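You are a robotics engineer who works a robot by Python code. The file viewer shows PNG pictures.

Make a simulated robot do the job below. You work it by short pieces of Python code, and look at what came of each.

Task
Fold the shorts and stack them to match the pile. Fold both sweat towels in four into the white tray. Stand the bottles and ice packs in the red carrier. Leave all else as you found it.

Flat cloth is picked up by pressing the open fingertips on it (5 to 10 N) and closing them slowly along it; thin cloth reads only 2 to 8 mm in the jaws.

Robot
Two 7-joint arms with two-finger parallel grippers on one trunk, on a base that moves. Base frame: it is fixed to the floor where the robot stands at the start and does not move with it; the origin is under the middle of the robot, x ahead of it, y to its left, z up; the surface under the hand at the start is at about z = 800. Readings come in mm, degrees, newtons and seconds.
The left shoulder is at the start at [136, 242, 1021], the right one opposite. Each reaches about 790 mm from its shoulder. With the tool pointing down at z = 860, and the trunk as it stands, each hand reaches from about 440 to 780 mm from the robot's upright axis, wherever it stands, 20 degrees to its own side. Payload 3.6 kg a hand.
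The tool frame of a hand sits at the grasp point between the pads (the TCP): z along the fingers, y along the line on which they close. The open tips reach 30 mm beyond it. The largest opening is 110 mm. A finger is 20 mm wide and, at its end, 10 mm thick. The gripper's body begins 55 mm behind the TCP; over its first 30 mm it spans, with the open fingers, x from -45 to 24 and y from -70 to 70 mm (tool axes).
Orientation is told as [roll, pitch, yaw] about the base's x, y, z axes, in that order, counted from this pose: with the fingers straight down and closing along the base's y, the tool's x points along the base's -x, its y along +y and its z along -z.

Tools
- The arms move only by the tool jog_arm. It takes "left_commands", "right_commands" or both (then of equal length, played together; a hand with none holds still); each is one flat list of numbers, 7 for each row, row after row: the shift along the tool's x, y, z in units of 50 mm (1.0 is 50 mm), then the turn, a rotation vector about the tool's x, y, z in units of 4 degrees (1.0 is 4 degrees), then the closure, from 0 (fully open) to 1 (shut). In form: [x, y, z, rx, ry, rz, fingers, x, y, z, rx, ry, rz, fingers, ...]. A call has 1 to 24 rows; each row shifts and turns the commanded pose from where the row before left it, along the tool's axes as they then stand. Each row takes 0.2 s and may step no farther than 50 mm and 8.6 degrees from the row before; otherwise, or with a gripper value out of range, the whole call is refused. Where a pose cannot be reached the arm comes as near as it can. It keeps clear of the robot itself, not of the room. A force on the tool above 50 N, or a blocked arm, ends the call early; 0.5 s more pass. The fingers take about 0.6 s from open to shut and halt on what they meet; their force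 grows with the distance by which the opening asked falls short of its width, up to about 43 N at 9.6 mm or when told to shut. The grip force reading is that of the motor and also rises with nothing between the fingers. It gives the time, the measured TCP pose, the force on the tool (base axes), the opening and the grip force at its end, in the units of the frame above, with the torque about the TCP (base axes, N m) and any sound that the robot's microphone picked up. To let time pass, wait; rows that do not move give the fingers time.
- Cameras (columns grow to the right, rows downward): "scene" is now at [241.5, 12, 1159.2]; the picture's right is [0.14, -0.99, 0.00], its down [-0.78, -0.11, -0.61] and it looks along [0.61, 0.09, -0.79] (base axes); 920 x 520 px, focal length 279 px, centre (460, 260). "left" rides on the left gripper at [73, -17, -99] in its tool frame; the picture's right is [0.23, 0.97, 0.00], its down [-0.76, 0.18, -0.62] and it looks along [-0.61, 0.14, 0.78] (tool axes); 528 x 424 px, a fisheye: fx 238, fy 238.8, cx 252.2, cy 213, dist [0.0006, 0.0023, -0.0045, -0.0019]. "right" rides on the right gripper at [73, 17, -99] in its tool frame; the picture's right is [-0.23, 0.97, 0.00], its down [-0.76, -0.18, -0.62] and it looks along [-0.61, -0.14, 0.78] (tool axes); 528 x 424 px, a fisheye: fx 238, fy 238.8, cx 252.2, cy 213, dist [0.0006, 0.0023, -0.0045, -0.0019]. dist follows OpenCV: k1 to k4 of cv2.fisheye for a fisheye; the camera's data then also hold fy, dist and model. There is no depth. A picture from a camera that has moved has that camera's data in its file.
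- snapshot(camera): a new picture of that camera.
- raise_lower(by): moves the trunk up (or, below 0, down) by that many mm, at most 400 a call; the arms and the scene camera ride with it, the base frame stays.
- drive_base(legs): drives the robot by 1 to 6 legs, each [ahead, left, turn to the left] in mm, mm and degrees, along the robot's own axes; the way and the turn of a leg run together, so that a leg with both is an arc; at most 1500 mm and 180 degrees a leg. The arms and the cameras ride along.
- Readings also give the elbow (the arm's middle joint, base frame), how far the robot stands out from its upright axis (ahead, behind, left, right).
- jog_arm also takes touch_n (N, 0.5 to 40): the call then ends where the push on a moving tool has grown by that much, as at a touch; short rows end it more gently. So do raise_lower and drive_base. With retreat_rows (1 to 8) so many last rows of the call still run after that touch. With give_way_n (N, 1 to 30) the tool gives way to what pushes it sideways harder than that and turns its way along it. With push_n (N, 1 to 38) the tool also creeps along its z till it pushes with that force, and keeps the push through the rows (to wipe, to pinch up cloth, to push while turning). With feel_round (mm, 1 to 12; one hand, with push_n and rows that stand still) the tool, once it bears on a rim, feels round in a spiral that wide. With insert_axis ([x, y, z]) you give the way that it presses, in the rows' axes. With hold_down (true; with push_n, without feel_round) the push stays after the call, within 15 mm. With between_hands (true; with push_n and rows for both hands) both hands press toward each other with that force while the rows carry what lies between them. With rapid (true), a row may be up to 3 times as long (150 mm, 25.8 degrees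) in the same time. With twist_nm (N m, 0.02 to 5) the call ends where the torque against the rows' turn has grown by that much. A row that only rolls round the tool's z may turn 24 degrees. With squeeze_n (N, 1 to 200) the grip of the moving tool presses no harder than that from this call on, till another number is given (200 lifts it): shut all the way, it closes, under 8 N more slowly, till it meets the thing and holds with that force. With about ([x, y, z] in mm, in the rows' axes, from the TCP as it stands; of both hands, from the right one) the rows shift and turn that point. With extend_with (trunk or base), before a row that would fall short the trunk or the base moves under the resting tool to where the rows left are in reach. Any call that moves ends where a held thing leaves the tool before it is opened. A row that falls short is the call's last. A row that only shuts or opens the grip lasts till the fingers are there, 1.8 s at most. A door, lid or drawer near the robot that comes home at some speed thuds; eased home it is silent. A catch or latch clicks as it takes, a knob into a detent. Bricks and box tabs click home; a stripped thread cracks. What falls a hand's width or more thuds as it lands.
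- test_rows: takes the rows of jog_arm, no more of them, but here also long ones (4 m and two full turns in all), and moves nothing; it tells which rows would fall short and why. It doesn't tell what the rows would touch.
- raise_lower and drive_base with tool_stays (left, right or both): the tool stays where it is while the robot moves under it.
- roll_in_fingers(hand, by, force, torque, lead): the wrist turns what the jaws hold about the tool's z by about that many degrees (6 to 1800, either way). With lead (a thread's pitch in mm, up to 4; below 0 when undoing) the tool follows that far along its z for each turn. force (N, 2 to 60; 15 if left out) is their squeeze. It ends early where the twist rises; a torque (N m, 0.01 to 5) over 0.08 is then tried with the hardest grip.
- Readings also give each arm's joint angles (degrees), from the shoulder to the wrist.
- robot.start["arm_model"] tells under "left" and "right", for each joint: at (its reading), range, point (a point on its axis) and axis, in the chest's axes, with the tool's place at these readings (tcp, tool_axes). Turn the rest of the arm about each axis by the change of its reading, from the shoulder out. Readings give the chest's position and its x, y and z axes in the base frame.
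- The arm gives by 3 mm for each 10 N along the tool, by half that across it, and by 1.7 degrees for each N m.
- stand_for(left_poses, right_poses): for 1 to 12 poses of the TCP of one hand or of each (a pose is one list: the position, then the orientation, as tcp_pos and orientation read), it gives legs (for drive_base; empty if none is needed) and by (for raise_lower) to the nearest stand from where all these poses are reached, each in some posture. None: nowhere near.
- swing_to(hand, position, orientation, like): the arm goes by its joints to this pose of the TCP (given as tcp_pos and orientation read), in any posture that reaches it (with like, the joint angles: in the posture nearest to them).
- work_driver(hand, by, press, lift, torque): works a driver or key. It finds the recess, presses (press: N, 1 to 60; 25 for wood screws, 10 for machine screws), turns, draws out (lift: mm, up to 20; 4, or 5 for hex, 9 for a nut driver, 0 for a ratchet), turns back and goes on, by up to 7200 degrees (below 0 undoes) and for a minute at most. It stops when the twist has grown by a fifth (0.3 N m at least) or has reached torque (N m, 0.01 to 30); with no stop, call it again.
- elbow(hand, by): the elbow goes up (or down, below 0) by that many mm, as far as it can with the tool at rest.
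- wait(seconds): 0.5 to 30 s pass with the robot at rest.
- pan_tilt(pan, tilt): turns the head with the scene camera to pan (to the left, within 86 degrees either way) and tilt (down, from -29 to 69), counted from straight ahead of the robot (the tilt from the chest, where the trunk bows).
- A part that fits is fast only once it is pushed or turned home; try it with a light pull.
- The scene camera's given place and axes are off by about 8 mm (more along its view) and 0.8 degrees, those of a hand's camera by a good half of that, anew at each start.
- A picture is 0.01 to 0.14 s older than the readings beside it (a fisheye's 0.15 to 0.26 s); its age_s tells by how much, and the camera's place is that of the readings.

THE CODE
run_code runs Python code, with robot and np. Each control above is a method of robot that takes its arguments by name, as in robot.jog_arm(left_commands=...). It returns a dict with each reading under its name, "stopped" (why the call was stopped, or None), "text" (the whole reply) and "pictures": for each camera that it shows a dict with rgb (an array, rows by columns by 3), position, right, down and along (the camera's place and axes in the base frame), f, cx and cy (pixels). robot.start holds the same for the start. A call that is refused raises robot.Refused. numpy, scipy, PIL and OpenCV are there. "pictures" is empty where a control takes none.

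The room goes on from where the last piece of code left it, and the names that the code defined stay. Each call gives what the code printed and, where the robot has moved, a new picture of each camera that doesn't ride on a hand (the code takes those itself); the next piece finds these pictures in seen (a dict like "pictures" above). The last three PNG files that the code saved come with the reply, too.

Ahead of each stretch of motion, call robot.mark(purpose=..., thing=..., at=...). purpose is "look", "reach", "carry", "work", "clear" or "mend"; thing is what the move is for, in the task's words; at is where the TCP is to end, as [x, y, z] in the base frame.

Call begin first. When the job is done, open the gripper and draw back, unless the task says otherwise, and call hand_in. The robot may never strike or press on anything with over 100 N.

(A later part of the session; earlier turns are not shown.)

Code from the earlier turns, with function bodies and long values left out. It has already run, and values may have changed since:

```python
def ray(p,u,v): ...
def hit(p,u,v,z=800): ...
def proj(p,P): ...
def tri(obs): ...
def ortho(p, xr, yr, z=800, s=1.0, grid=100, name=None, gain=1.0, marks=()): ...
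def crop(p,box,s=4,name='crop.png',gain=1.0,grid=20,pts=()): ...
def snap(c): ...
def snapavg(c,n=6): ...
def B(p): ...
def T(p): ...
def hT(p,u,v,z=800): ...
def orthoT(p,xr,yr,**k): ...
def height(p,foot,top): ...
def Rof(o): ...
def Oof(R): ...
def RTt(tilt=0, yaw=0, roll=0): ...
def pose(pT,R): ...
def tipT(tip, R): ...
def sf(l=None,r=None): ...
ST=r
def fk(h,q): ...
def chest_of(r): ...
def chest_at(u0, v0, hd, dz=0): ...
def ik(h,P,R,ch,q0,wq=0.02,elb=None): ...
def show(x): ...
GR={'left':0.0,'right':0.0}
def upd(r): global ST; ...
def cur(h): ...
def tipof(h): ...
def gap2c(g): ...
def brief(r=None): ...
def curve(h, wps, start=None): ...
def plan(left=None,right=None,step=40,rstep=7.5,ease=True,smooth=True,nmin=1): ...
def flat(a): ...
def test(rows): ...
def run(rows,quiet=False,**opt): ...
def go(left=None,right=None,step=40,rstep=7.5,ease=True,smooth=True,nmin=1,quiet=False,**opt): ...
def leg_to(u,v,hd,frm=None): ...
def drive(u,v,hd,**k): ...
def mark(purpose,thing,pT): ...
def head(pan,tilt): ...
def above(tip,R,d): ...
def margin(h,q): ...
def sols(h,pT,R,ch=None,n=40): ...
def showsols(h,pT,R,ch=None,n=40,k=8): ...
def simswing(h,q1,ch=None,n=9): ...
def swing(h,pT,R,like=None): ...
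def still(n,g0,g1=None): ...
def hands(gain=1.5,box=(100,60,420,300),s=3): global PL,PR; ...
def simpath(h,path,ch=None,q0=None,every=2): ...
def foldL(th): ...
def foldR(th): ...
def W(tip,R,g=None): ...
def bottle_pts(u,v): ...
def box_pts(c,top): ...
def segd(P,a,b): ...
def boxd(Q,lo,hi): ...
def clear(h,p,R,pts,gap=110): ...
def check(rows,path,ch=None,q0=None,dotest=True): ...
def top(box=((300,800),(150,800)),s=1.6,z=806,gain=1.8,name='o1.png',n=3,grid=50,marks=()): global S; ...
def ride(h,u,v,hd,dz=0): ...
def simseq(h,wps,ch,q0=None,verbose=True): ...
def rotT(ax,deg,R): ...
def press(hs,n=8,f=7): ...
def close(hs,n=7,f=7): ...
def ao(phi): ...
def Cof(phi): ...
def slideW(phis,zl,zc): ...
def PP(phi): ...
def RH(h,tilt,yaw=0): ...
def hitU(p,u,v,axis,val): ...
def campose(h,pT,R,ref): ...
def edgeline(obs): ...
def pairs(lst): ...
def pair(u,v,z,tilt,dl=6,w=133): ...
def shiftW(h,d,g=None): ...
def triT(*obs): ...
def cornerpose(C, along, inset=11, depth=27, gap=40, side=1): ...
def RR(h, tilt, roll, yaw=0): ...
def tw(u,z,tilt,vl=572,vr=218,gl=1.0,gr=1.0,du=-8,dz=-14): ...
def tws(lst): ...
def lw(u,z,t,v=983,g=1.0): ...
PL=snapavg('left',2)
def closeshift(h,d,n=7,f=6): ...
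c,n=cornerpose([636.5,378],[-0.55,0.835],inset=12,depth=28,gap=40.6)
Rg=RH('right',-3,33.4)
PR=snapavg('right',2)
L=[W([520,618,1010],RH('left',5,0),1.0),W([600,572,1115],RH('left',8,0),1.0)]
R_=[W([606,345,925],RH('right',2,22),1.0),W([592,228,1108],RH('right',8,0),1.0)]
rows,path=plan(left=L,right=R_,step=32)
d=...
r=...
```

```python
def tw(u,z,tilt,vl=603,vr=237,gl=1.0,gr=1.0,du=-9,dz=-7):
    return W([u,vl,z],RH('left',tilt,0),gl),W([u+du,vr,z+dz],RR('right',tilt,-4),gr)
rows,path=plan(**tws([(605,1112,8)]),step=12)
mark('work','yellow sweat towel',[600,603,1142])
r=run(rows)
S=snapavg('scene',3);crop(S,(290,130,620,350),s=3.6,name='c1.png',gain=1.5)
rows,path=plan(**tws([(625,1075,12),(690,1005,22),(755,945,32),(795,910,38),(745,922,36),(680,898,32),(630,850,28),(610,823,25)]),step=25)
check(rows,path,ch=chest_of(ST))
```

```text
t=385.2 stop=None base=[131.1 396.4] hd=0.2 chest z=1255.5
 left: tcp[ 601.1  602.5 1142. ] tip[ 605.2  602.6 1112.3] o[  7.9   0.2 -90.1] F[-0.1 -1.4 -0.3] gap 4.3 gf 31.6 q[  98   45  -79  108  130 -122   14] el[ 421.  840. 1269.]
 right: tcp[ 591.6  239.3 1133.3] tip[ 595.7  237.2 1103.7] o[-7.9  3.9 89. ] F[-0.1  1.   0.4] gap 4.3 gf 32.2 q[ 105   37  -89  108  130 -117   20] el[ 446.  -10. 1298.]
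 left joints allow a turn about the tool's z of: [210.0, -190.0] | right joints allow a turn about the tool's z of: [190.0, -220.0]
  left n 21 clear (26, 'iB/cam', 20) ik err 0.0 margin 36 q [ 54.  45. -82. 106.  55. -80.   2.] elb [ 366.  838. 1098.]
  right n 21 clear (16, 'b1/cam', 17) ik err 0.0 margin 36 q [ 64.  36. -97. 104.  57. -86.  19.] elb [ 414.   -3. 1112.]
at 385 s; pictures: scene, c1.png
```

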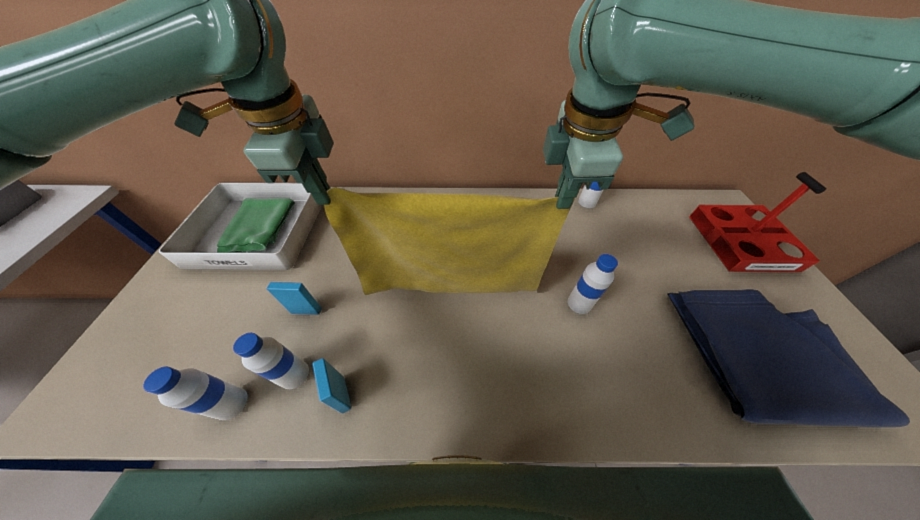

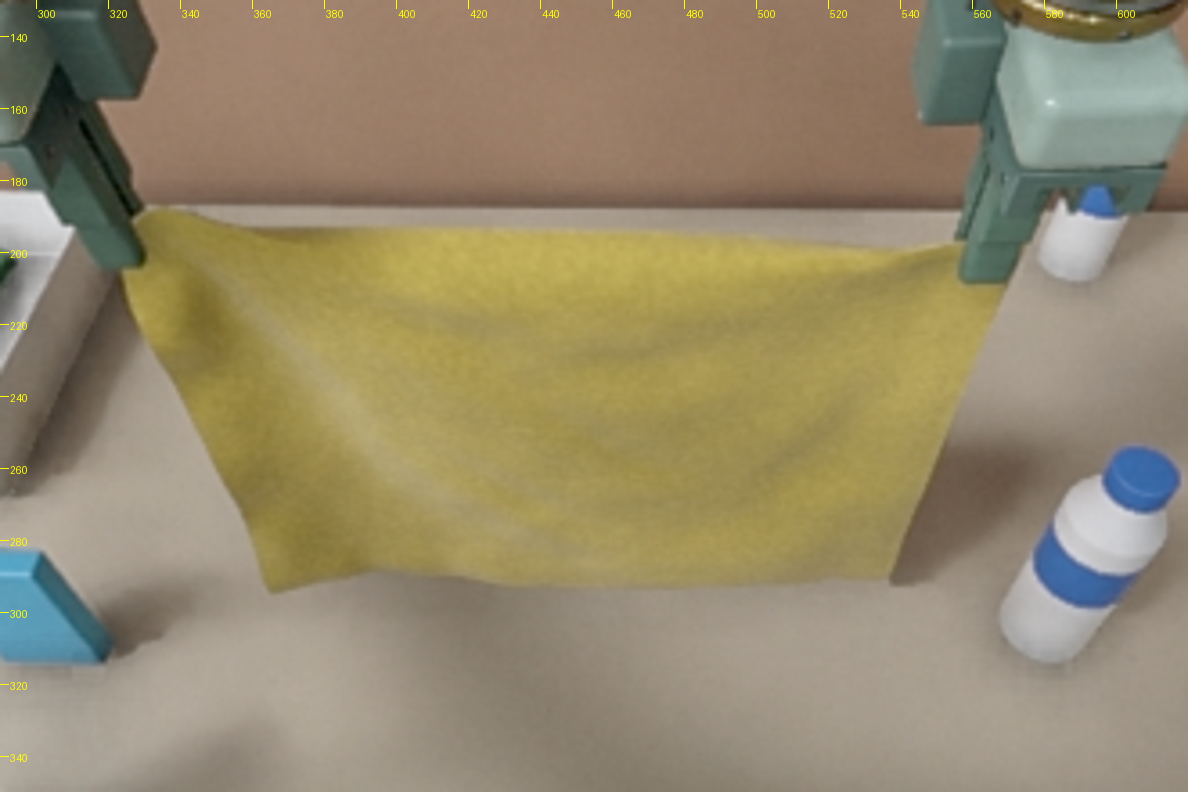

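```python
rows,path=plan(**tws([(630,1075,12),(692,1005,22),(755,945,32),(793,910,38)]),step=25)
if check(rows,path):
    mark('work','yellow sweat towel',[775,603,934])
    r=run(rows)
    top(((480,880),(170,670)),s=2.2,z=805,gain=1.5)
    hands(1.5,(60,30,460,300),2.2)
```

```text
left n 12 clear (109, 'b4/fore', 11) ik err 0.0 margin 37 q [ 67.  32. -76.  77.  56. -68. -18.] elb [ 432.  778. 1128.]
  right n 12 clear (61, 'b1/cam', 11) ik err 0.0 margin 36 q [ 75.  26. -90.  76.  56. -72.  -2.] elb [ 458.   47. 1150.]
  every row is in reach
t=389.5 stop=None base=[131.1 396.3] hd=0.2 chest z=1255.5
 left: tcp[774.5 603.3 934. ] tip[792.9 603.2 910.3] o[ 37.9   0.  -90.1] F[ 0.  -1.8  0.3] gap 4.0 gf 31.8 q[ 65  31 -72  77  55 -70 -20] el[ 428.  777. 1119.]
 right: tcp[764.8 240.3 926.9] tip[783.2 238.2 903.3] o[-37.9   3.3  87.9] F[-0.8  0.9  0. ] gap 4.0 gf 30.7 q[ 73  26 -88  77  56 -73  -3] el[ 456.   47. 1144.]
 left joints allow a turn about the tool's z of: [180.0, -250.0] | right joints allow a turn about the tool's z of: [230.0, -190.0]
at 390 s; pictures: scene, o1.png, hands.png
```

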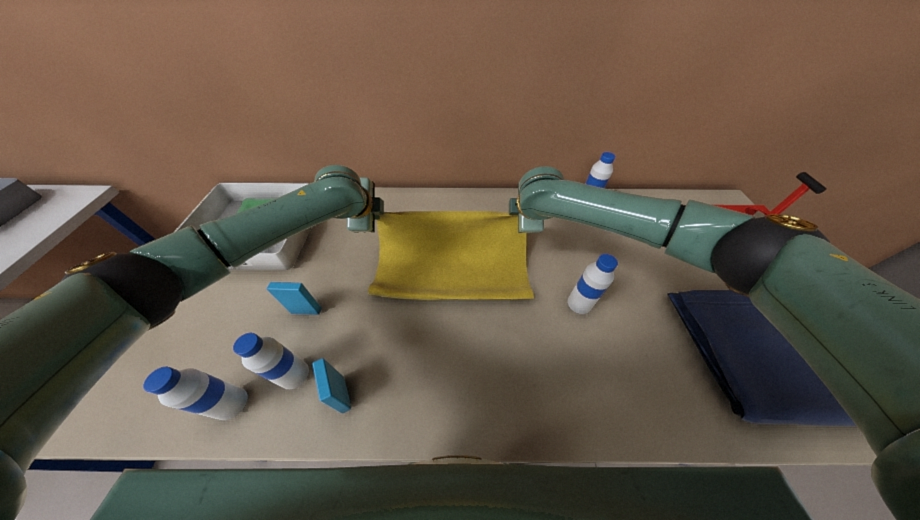

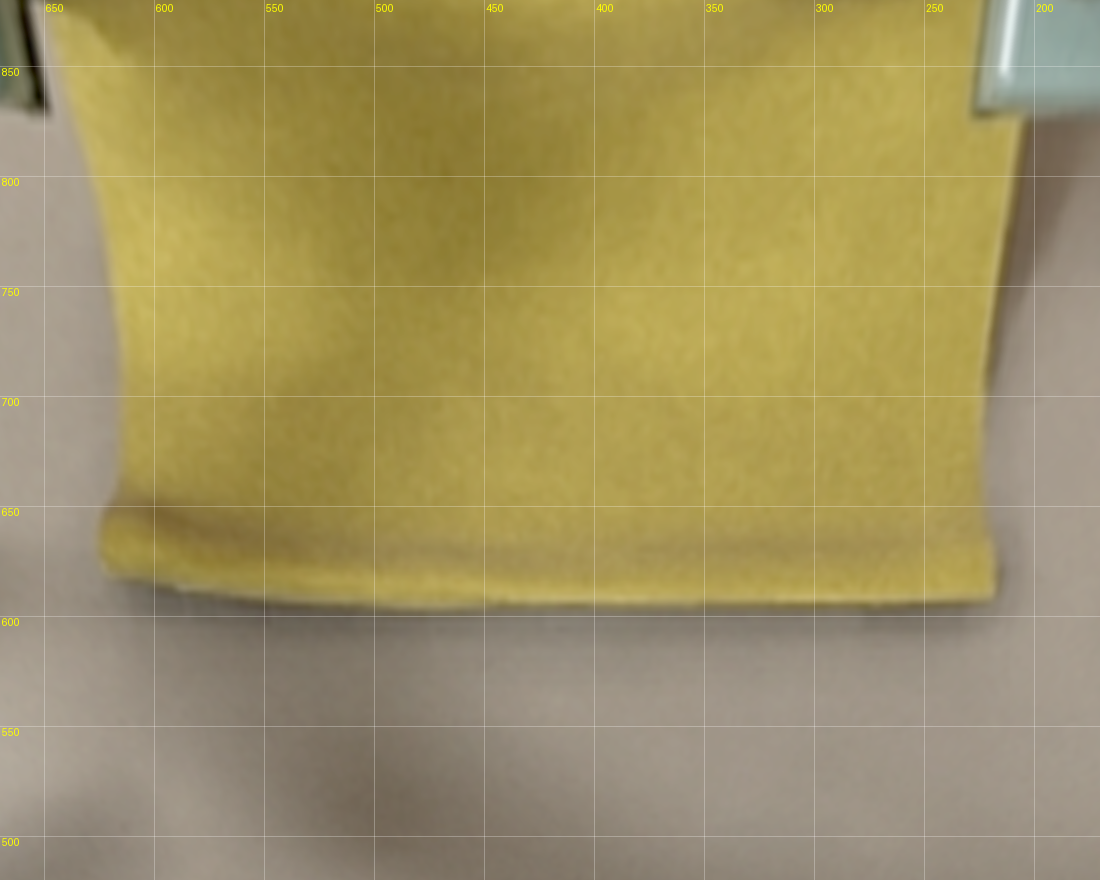

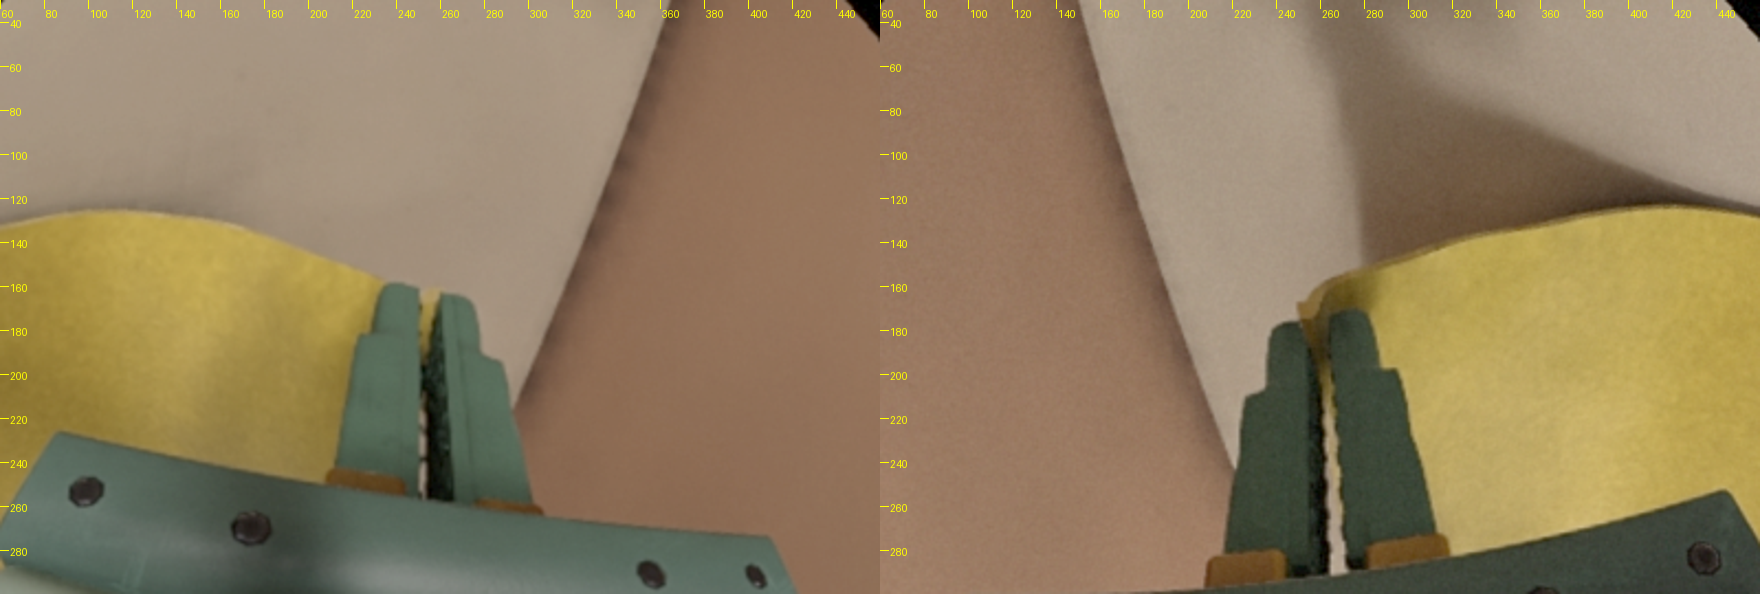

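```python
crop(PL,(0,100,140,260),s=6,name='c1.png',gain=1.5);crop(PR,(390,80,528,260),s=6,name='c2.png',gain=1.6);crop(S,(355,255,545,315),s=6,name='c3.png',gain=1.5)
```

```text
at 390 s; pictures: c1.png, c2.png, c3.png
```

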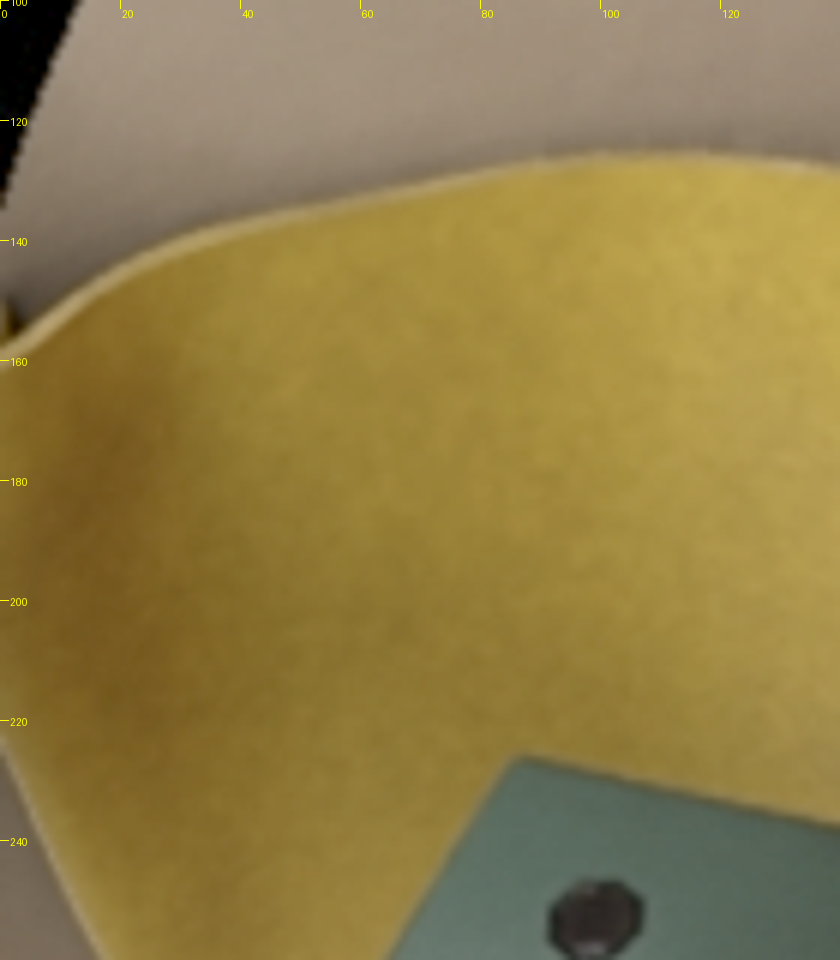

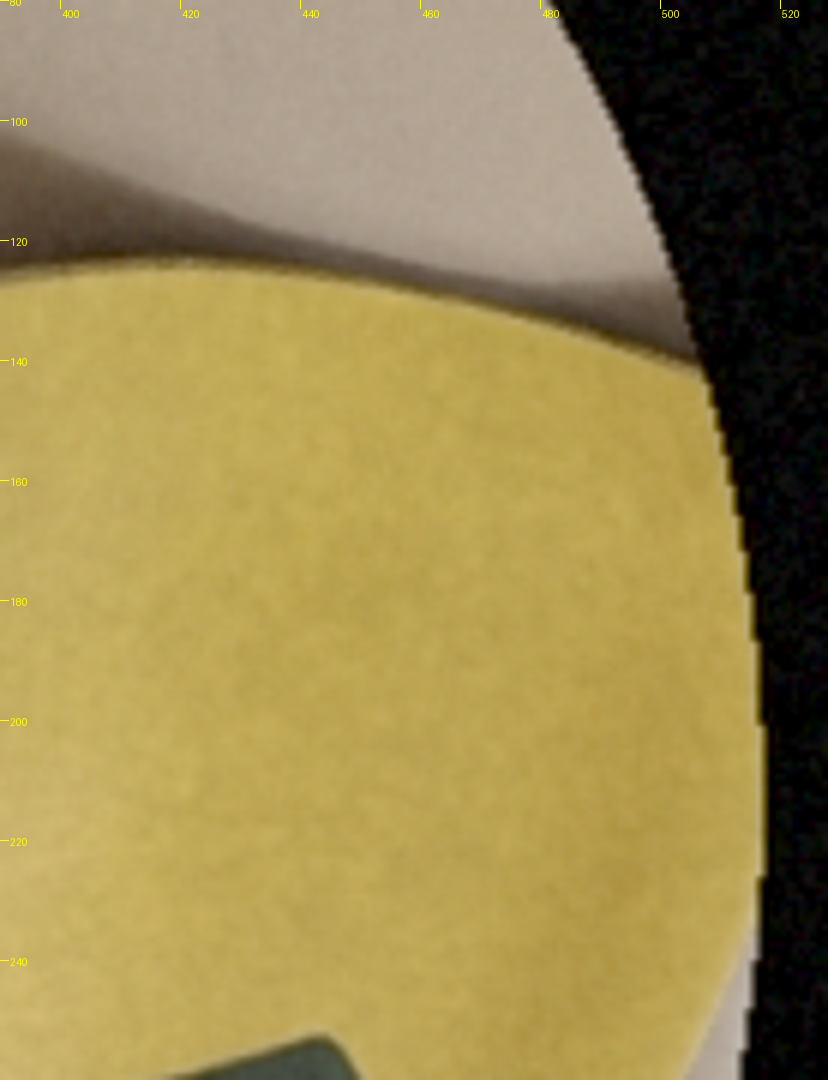

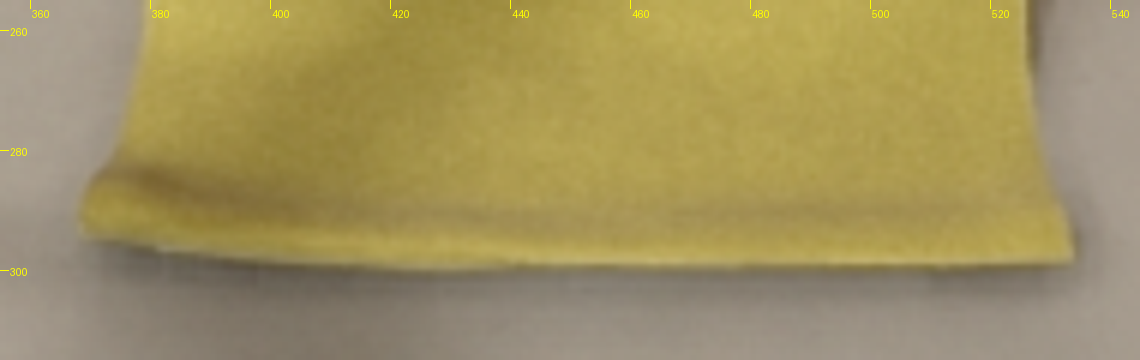

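```python
rows,path=plan(**tws([(740,985,28),(680,1048,16),(620,1066,6),(555,1015,0),(490,945,-4),(465,920,-6)]),step=28)
if check(rows,path):
    mark('mend','yellow sweat towel',[468,603,950])
    r=run(rows)
    top(((400,800),(170,670)),s=2.2,z=805,gain=1.5)
    hands(1.5,(60,30,480,300),2.1)
```

```text
left n 17 clear (33, 'iA/fing', 16) ik err 0.0 margin 19 q [  71.   52.  -85.  125.  109. -107.   16.] elb [ 376.  868. 1167.]
  right n 17 clear (66, 'b1/cam', 0) ik err 0.0 margin 20 q [  81.   41.  -99.  124.  108. -104.   27.] elb [ 429.  -28. 1185.]
  every row is in reach
t=393.5 stop=None base=[131.1 396.3] hd=0.2 chest z=1255.6
 left: tcp[468.1 602.1 947.9] tip[465.3 602.3 918. ] o[ -5.5   0.3 -89.9] F[ 0.2 -0.7 -0.1] gap 4.3 gf 31.1 q[  69   52  -84  125  108 -109   17] el[ 374.  867. 1161.]
 right: tcp[459.8 239.6 941.8] tip[457.1 237.6 912. ] o[ 5.2  3.9 90. ] F[-0.4  0.3  0.1] gap 4.3 gf 31.4 q[  79   41  -97  124  108 -105   28] el[ 426.  -29. 1179.]
 left joints allow a turn about the tool's z of: [210.0, -160.0] | right joints allow a turn about the tool's z of: [150.0, -220.0]
at 394 s; pictures: scene, o1.png, hands.png
```

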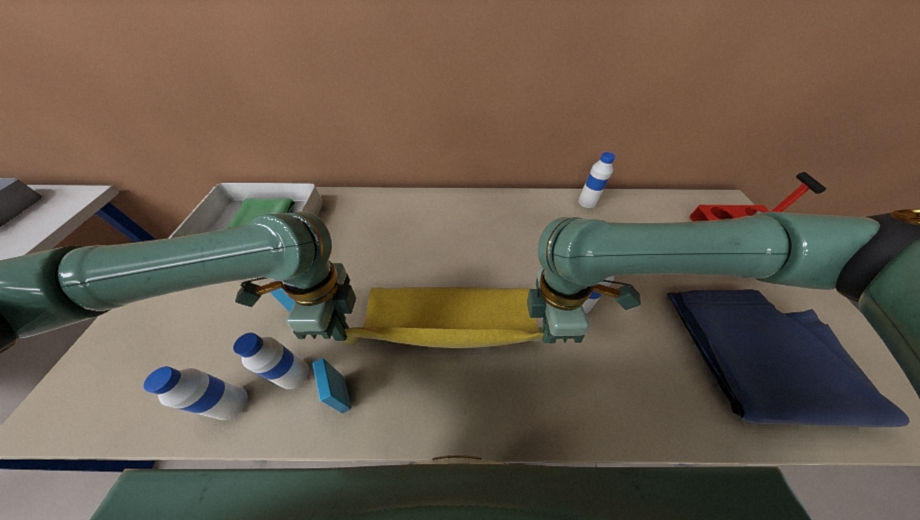

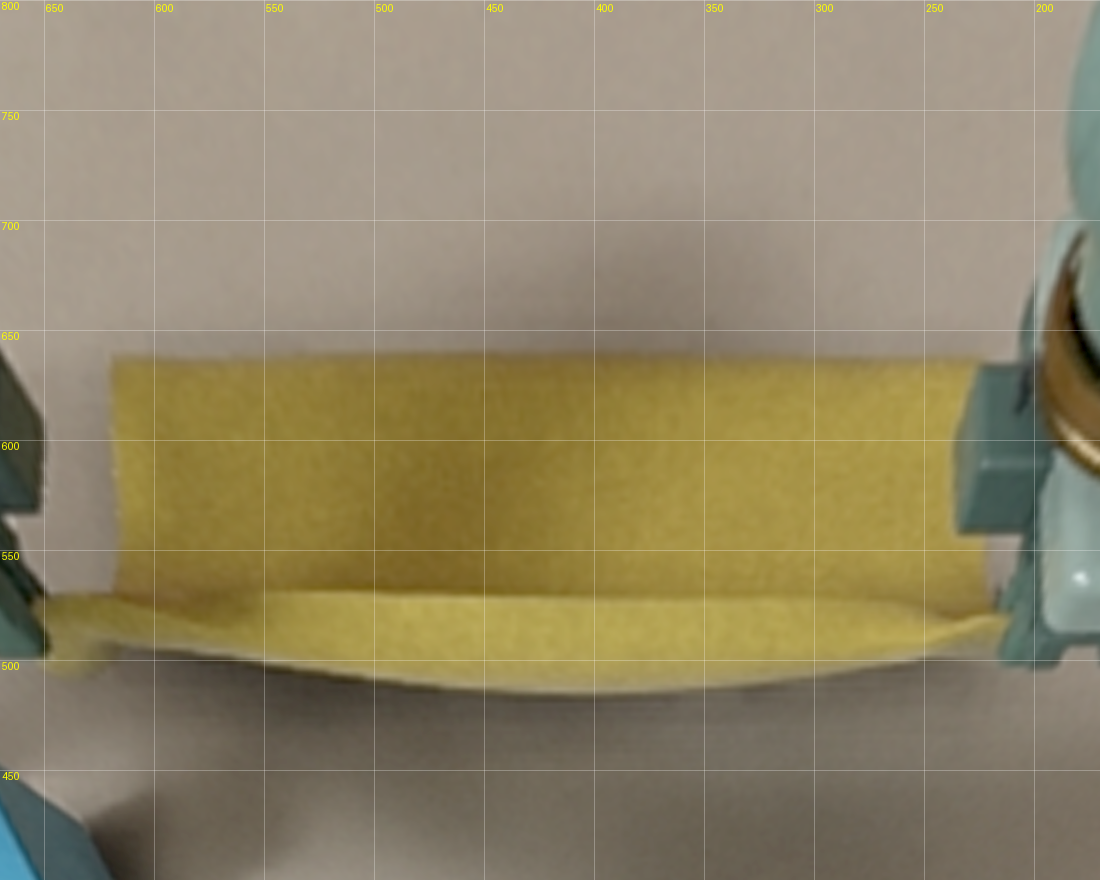

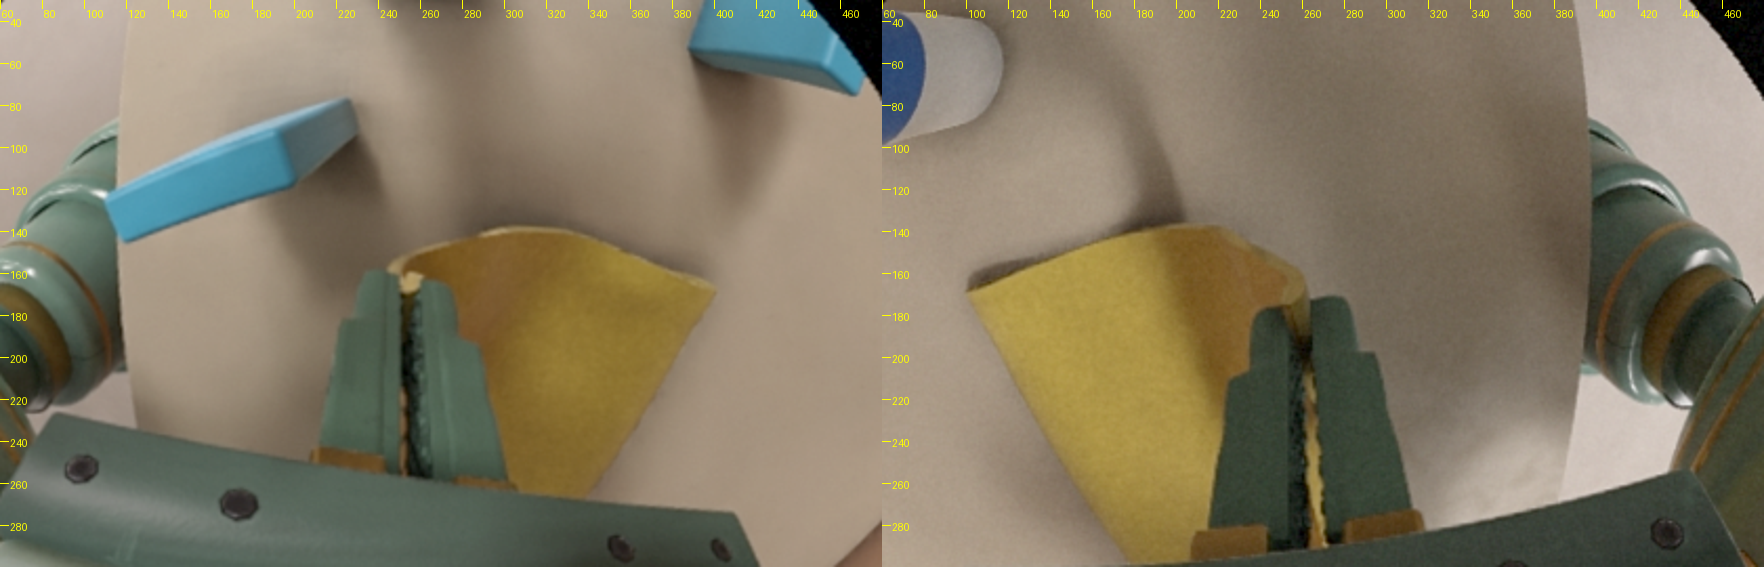

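```python
print('L',hT(PL,401,168,806),'R',hT(PR,100,168,799))
rows,path=plan(**tws([(505,922,-12),(555,900,-20),(592,865,-27),(608,842,-30)]),step=22)
if check(rows,path):
    mark('work','yellow sweat towel',[623,603,868])
    r=run(rows)
    top(((400,800),(170,670)),s=2.2,z=805,gain=1.5)
    hands(1.5,(100,60,420,300),2.6)
```

```text
L [636.  609.8 806. ] R [634.9 222.3 799. ]
  left n 10 clear (41, 'iA/fing', 0) ik err 0.0 margin 22 q [  70.   16.  -82.   42.  129. -124.  -21.] elb [ 461.  698. 1127.]
  right n 10 clear (18, 'b1/cam', 8) ik err 0.0 margin 23 q [  72.   11.  -91.   42.  132. -120.  -18.] elb [ 470.  127. 1131.]
  every row is in reach
t=396.5 stop=None base=[131.1 396.4] hd=0.2 chest z=1255.5
 left: tcp[622.8 603.  867.2] tip[607.8 602.9 841.2] o[-30.1  -0.3 -90. ] F[-0.1 -0.8 -0.3] gap 4.0 gf 31.3 q[  70   16  -83   42  130 -124  -22] el[ 461.  700. 1127.]
 right: tcp[613.8 240.4 859.6] tip[598.7 238.5 833.7] o[30.3  3.2 92. ] F[-0.3  0.5  0.2] gap 4.0 gf 30.9 q[  72   10  -92   42  133 -119  -19] el[ 471.  129. 1132.]
 left joints allow a turn about the tool's z of: [160.0, -210.0] | right joints allow a turn about the tool's z of: [200.0, -160.0]
at 397 s; pictures: scene, o1.png, hands.png
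```

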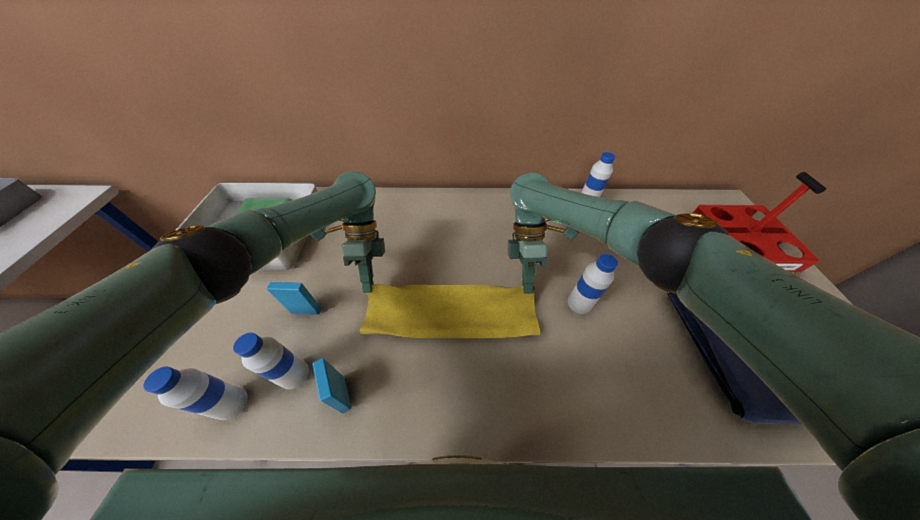

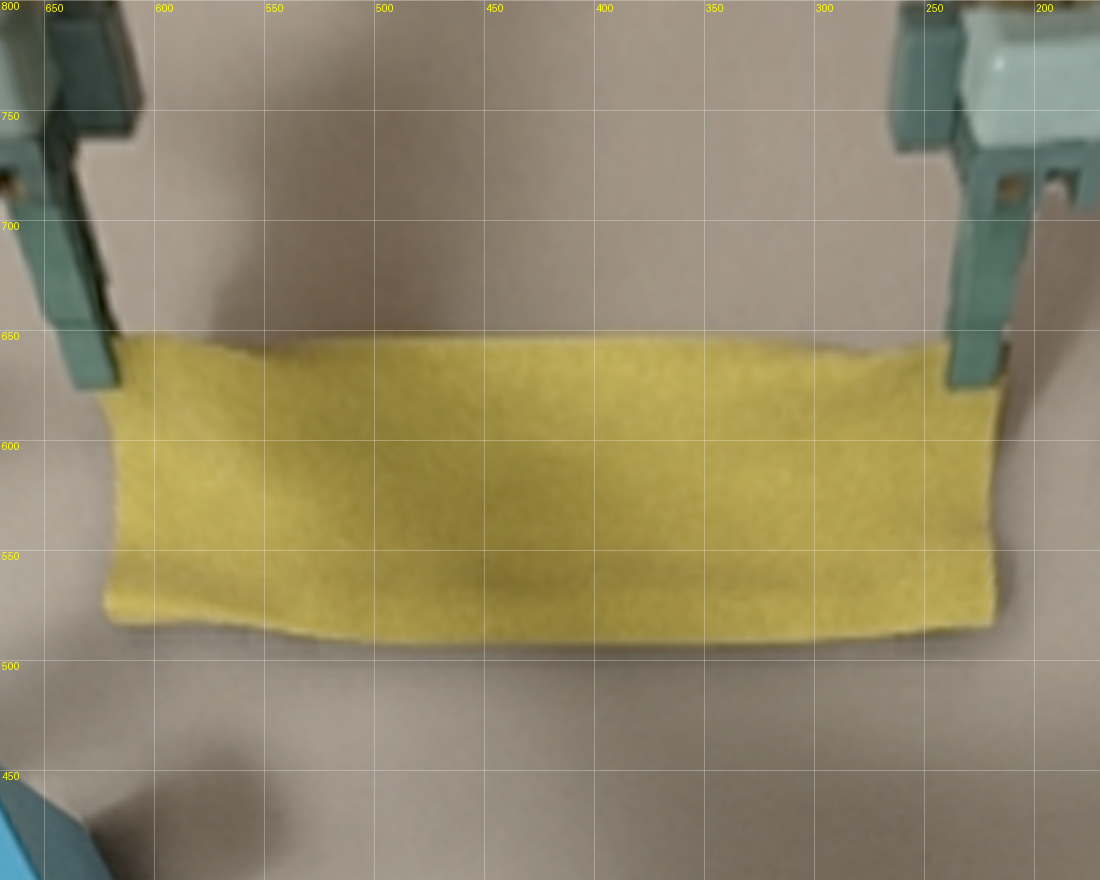

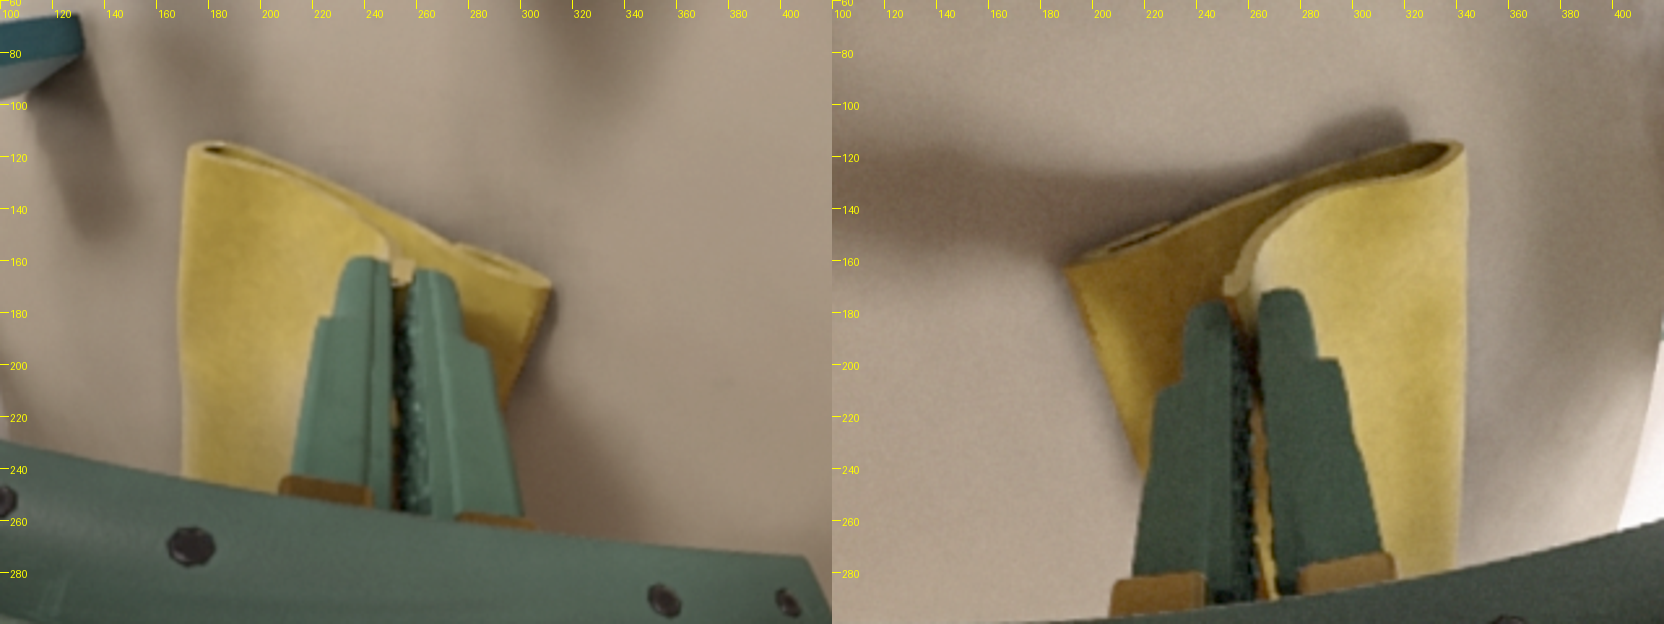

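```python
rows,path=plan(**tws([(640,915,-14),(715,975,10),(800,950,32),(855,900,44)]),step=28)
if check(rows,path):
    mark('mend','yellow sweat towel',[834,603,922])
    r=run(rows)
    top(((500,900),(170,670)),s=2.2,z=805,gain=1.5)
    crop(S,(345,200,555,320),s=5.5,name='c3.png',gain=1.5)
```

```text
left n 13 clear (83, 'iB/cam', 0) ik err 0.0 margin 35 q [ 69.  22. -77.  56.  49. -52. -27.] elb [ 452.  731. 1126.]
  right n 13 clear (23, 'b1/cam', 0) ik err 0.0 margin 32 q [ 74.  17. -91.  56.  49. -56. -10.] elb [ 470.   93. 1143.]
  every row is in reach
t=400.1 stop=None base=[131.1 396.4] hd=0.2 chest z=1255.6
 left: tcp[833.9 603.5 922.8] tip[854.6 603.5 901.1] o[ 43.6  -0.1 -89.9] F[ 0.1 -1.6  0.3] gap 4.0 gf 31.4 q[ 68  22 -74  56  49 -53 -28] el[ 450.  732. 1122.]
 right: tcp[825.3 239.7 913.4] tip[845.9 237.7 891.7] o[-43.5   2.9  87.5] F[-0.4  0.7  0.3] gap 4.0 gf 31.5 q[ 73  17 -88  56  48 -58 -12] el[ 467.   94. 1137.]
 left joints allow a turn about the tool's z of: [180.0, -270.0] | right joints allow a turn about the tool's z of: [250.0, -180.0]
at 400 s; pictures: scene, o1.png, c3.png
```

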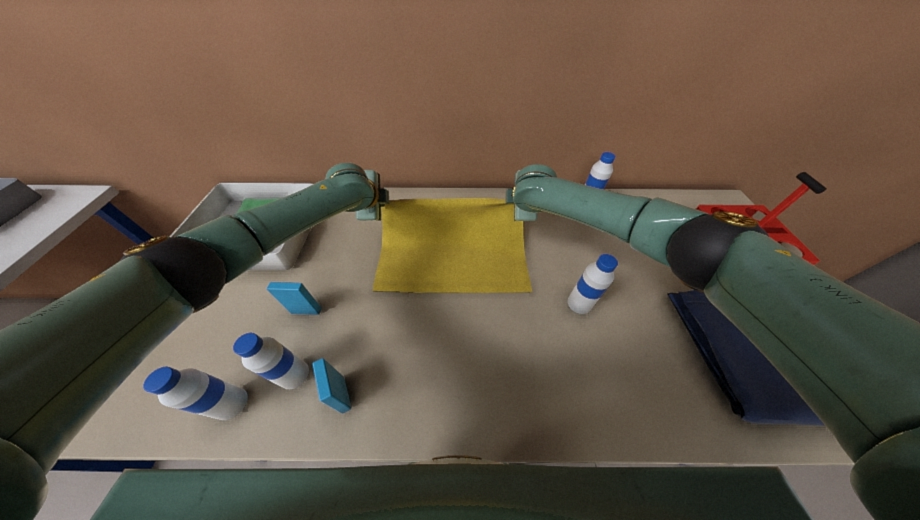

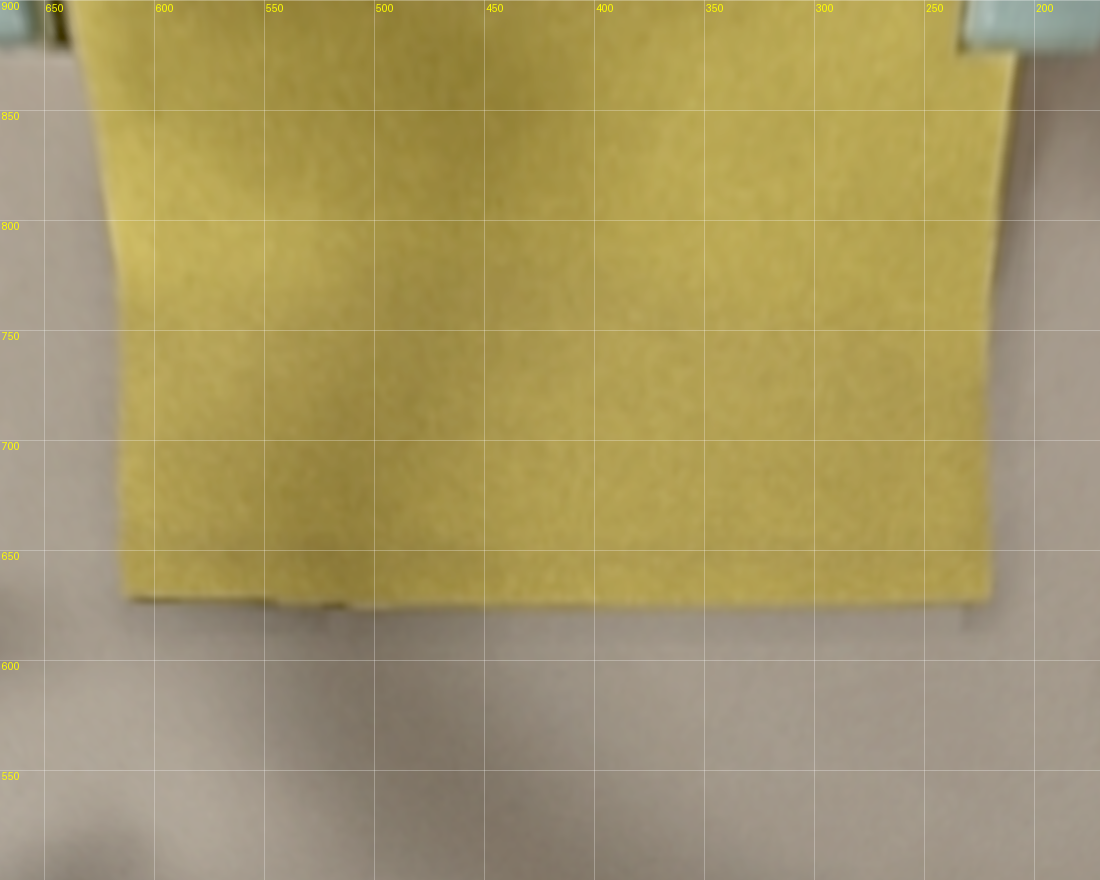

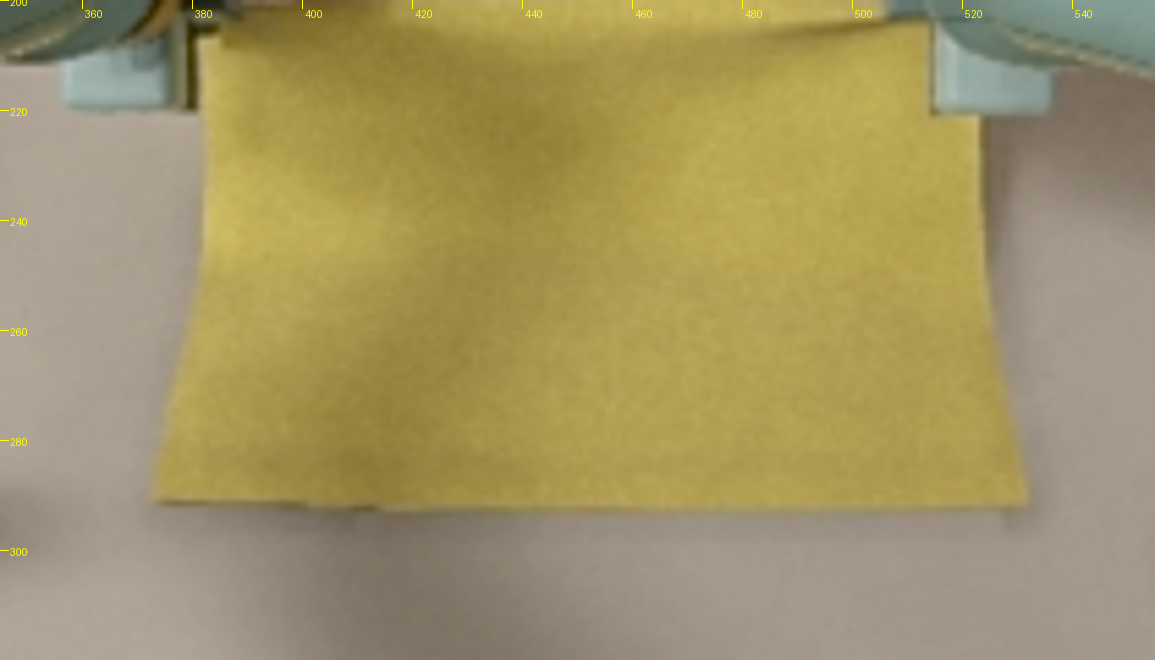

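```python
def tw(u,z,tilt,vl=602,vr=237,gl=1.0,gr=1.0,du=-7,dz=-7,roll=-9):
    return W([u,vl,z],RH('left',tilt,0),gl),W([u+du,vr,z+dz],RR('right',tilt,roll),gr)
rows,path=plan(**tws([(805,918,40),(755,925,36),(700,900,32),(662,850,30)]),step=24)
if check(rows,path):
    mark('work','yellow sweat towel',[647,602,876])
    r=run(rows)
    top(((500,900),(170,670)),s=2.2,z=805,gain=1.5)
    hands(1.5,(100,60,420,300),2.6)
```

```text
left n 11 clear (29, 'iB/cam', 10) ik err 0.0 margin 43 q [ 56.  42. -77. 100.  54. -79.  -3.] elb [ 379.  826. 1099.]
  right n 11 clear (22, 'b1/cam', 9) ik err 0.0 margin 41 q [ 65.  31. -92.  97.  57. -92.  17.] elb [ 428.   20. 1112.]
  every row is in reach
t=404.0 stop=None base=[131.1 396.3] hd=0.2 chest z=1255.8
 left: tcp[647.2 602.  874.2] tip[662.3 602.  848.3] o[ 30.3   0.1 -89.9] F[-0.1 -0.9  0.5] gap 4.0 gf 31.4 q[ 55  42 -77 100  53 -79  -2] el[ 377.  826. 1097.]
 right: tcp[640.3 241.9 867.8] tip[655.2 237.1 842.2] o[-30.5   7.9  85.4] F[-0.5 -0.   0.1] gap 4.0 gf 31.5 q[ 66  31 -93  97  57 -92  18] el[ 429.   20. 1113.]
 left joints allow a turn about the tool's z of: [200.0, -230.0] | right joints allow a turn about the tool's z of: [210.0, -210.0]
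at 404 s; pictures: scene, o1.png, hands.png
```

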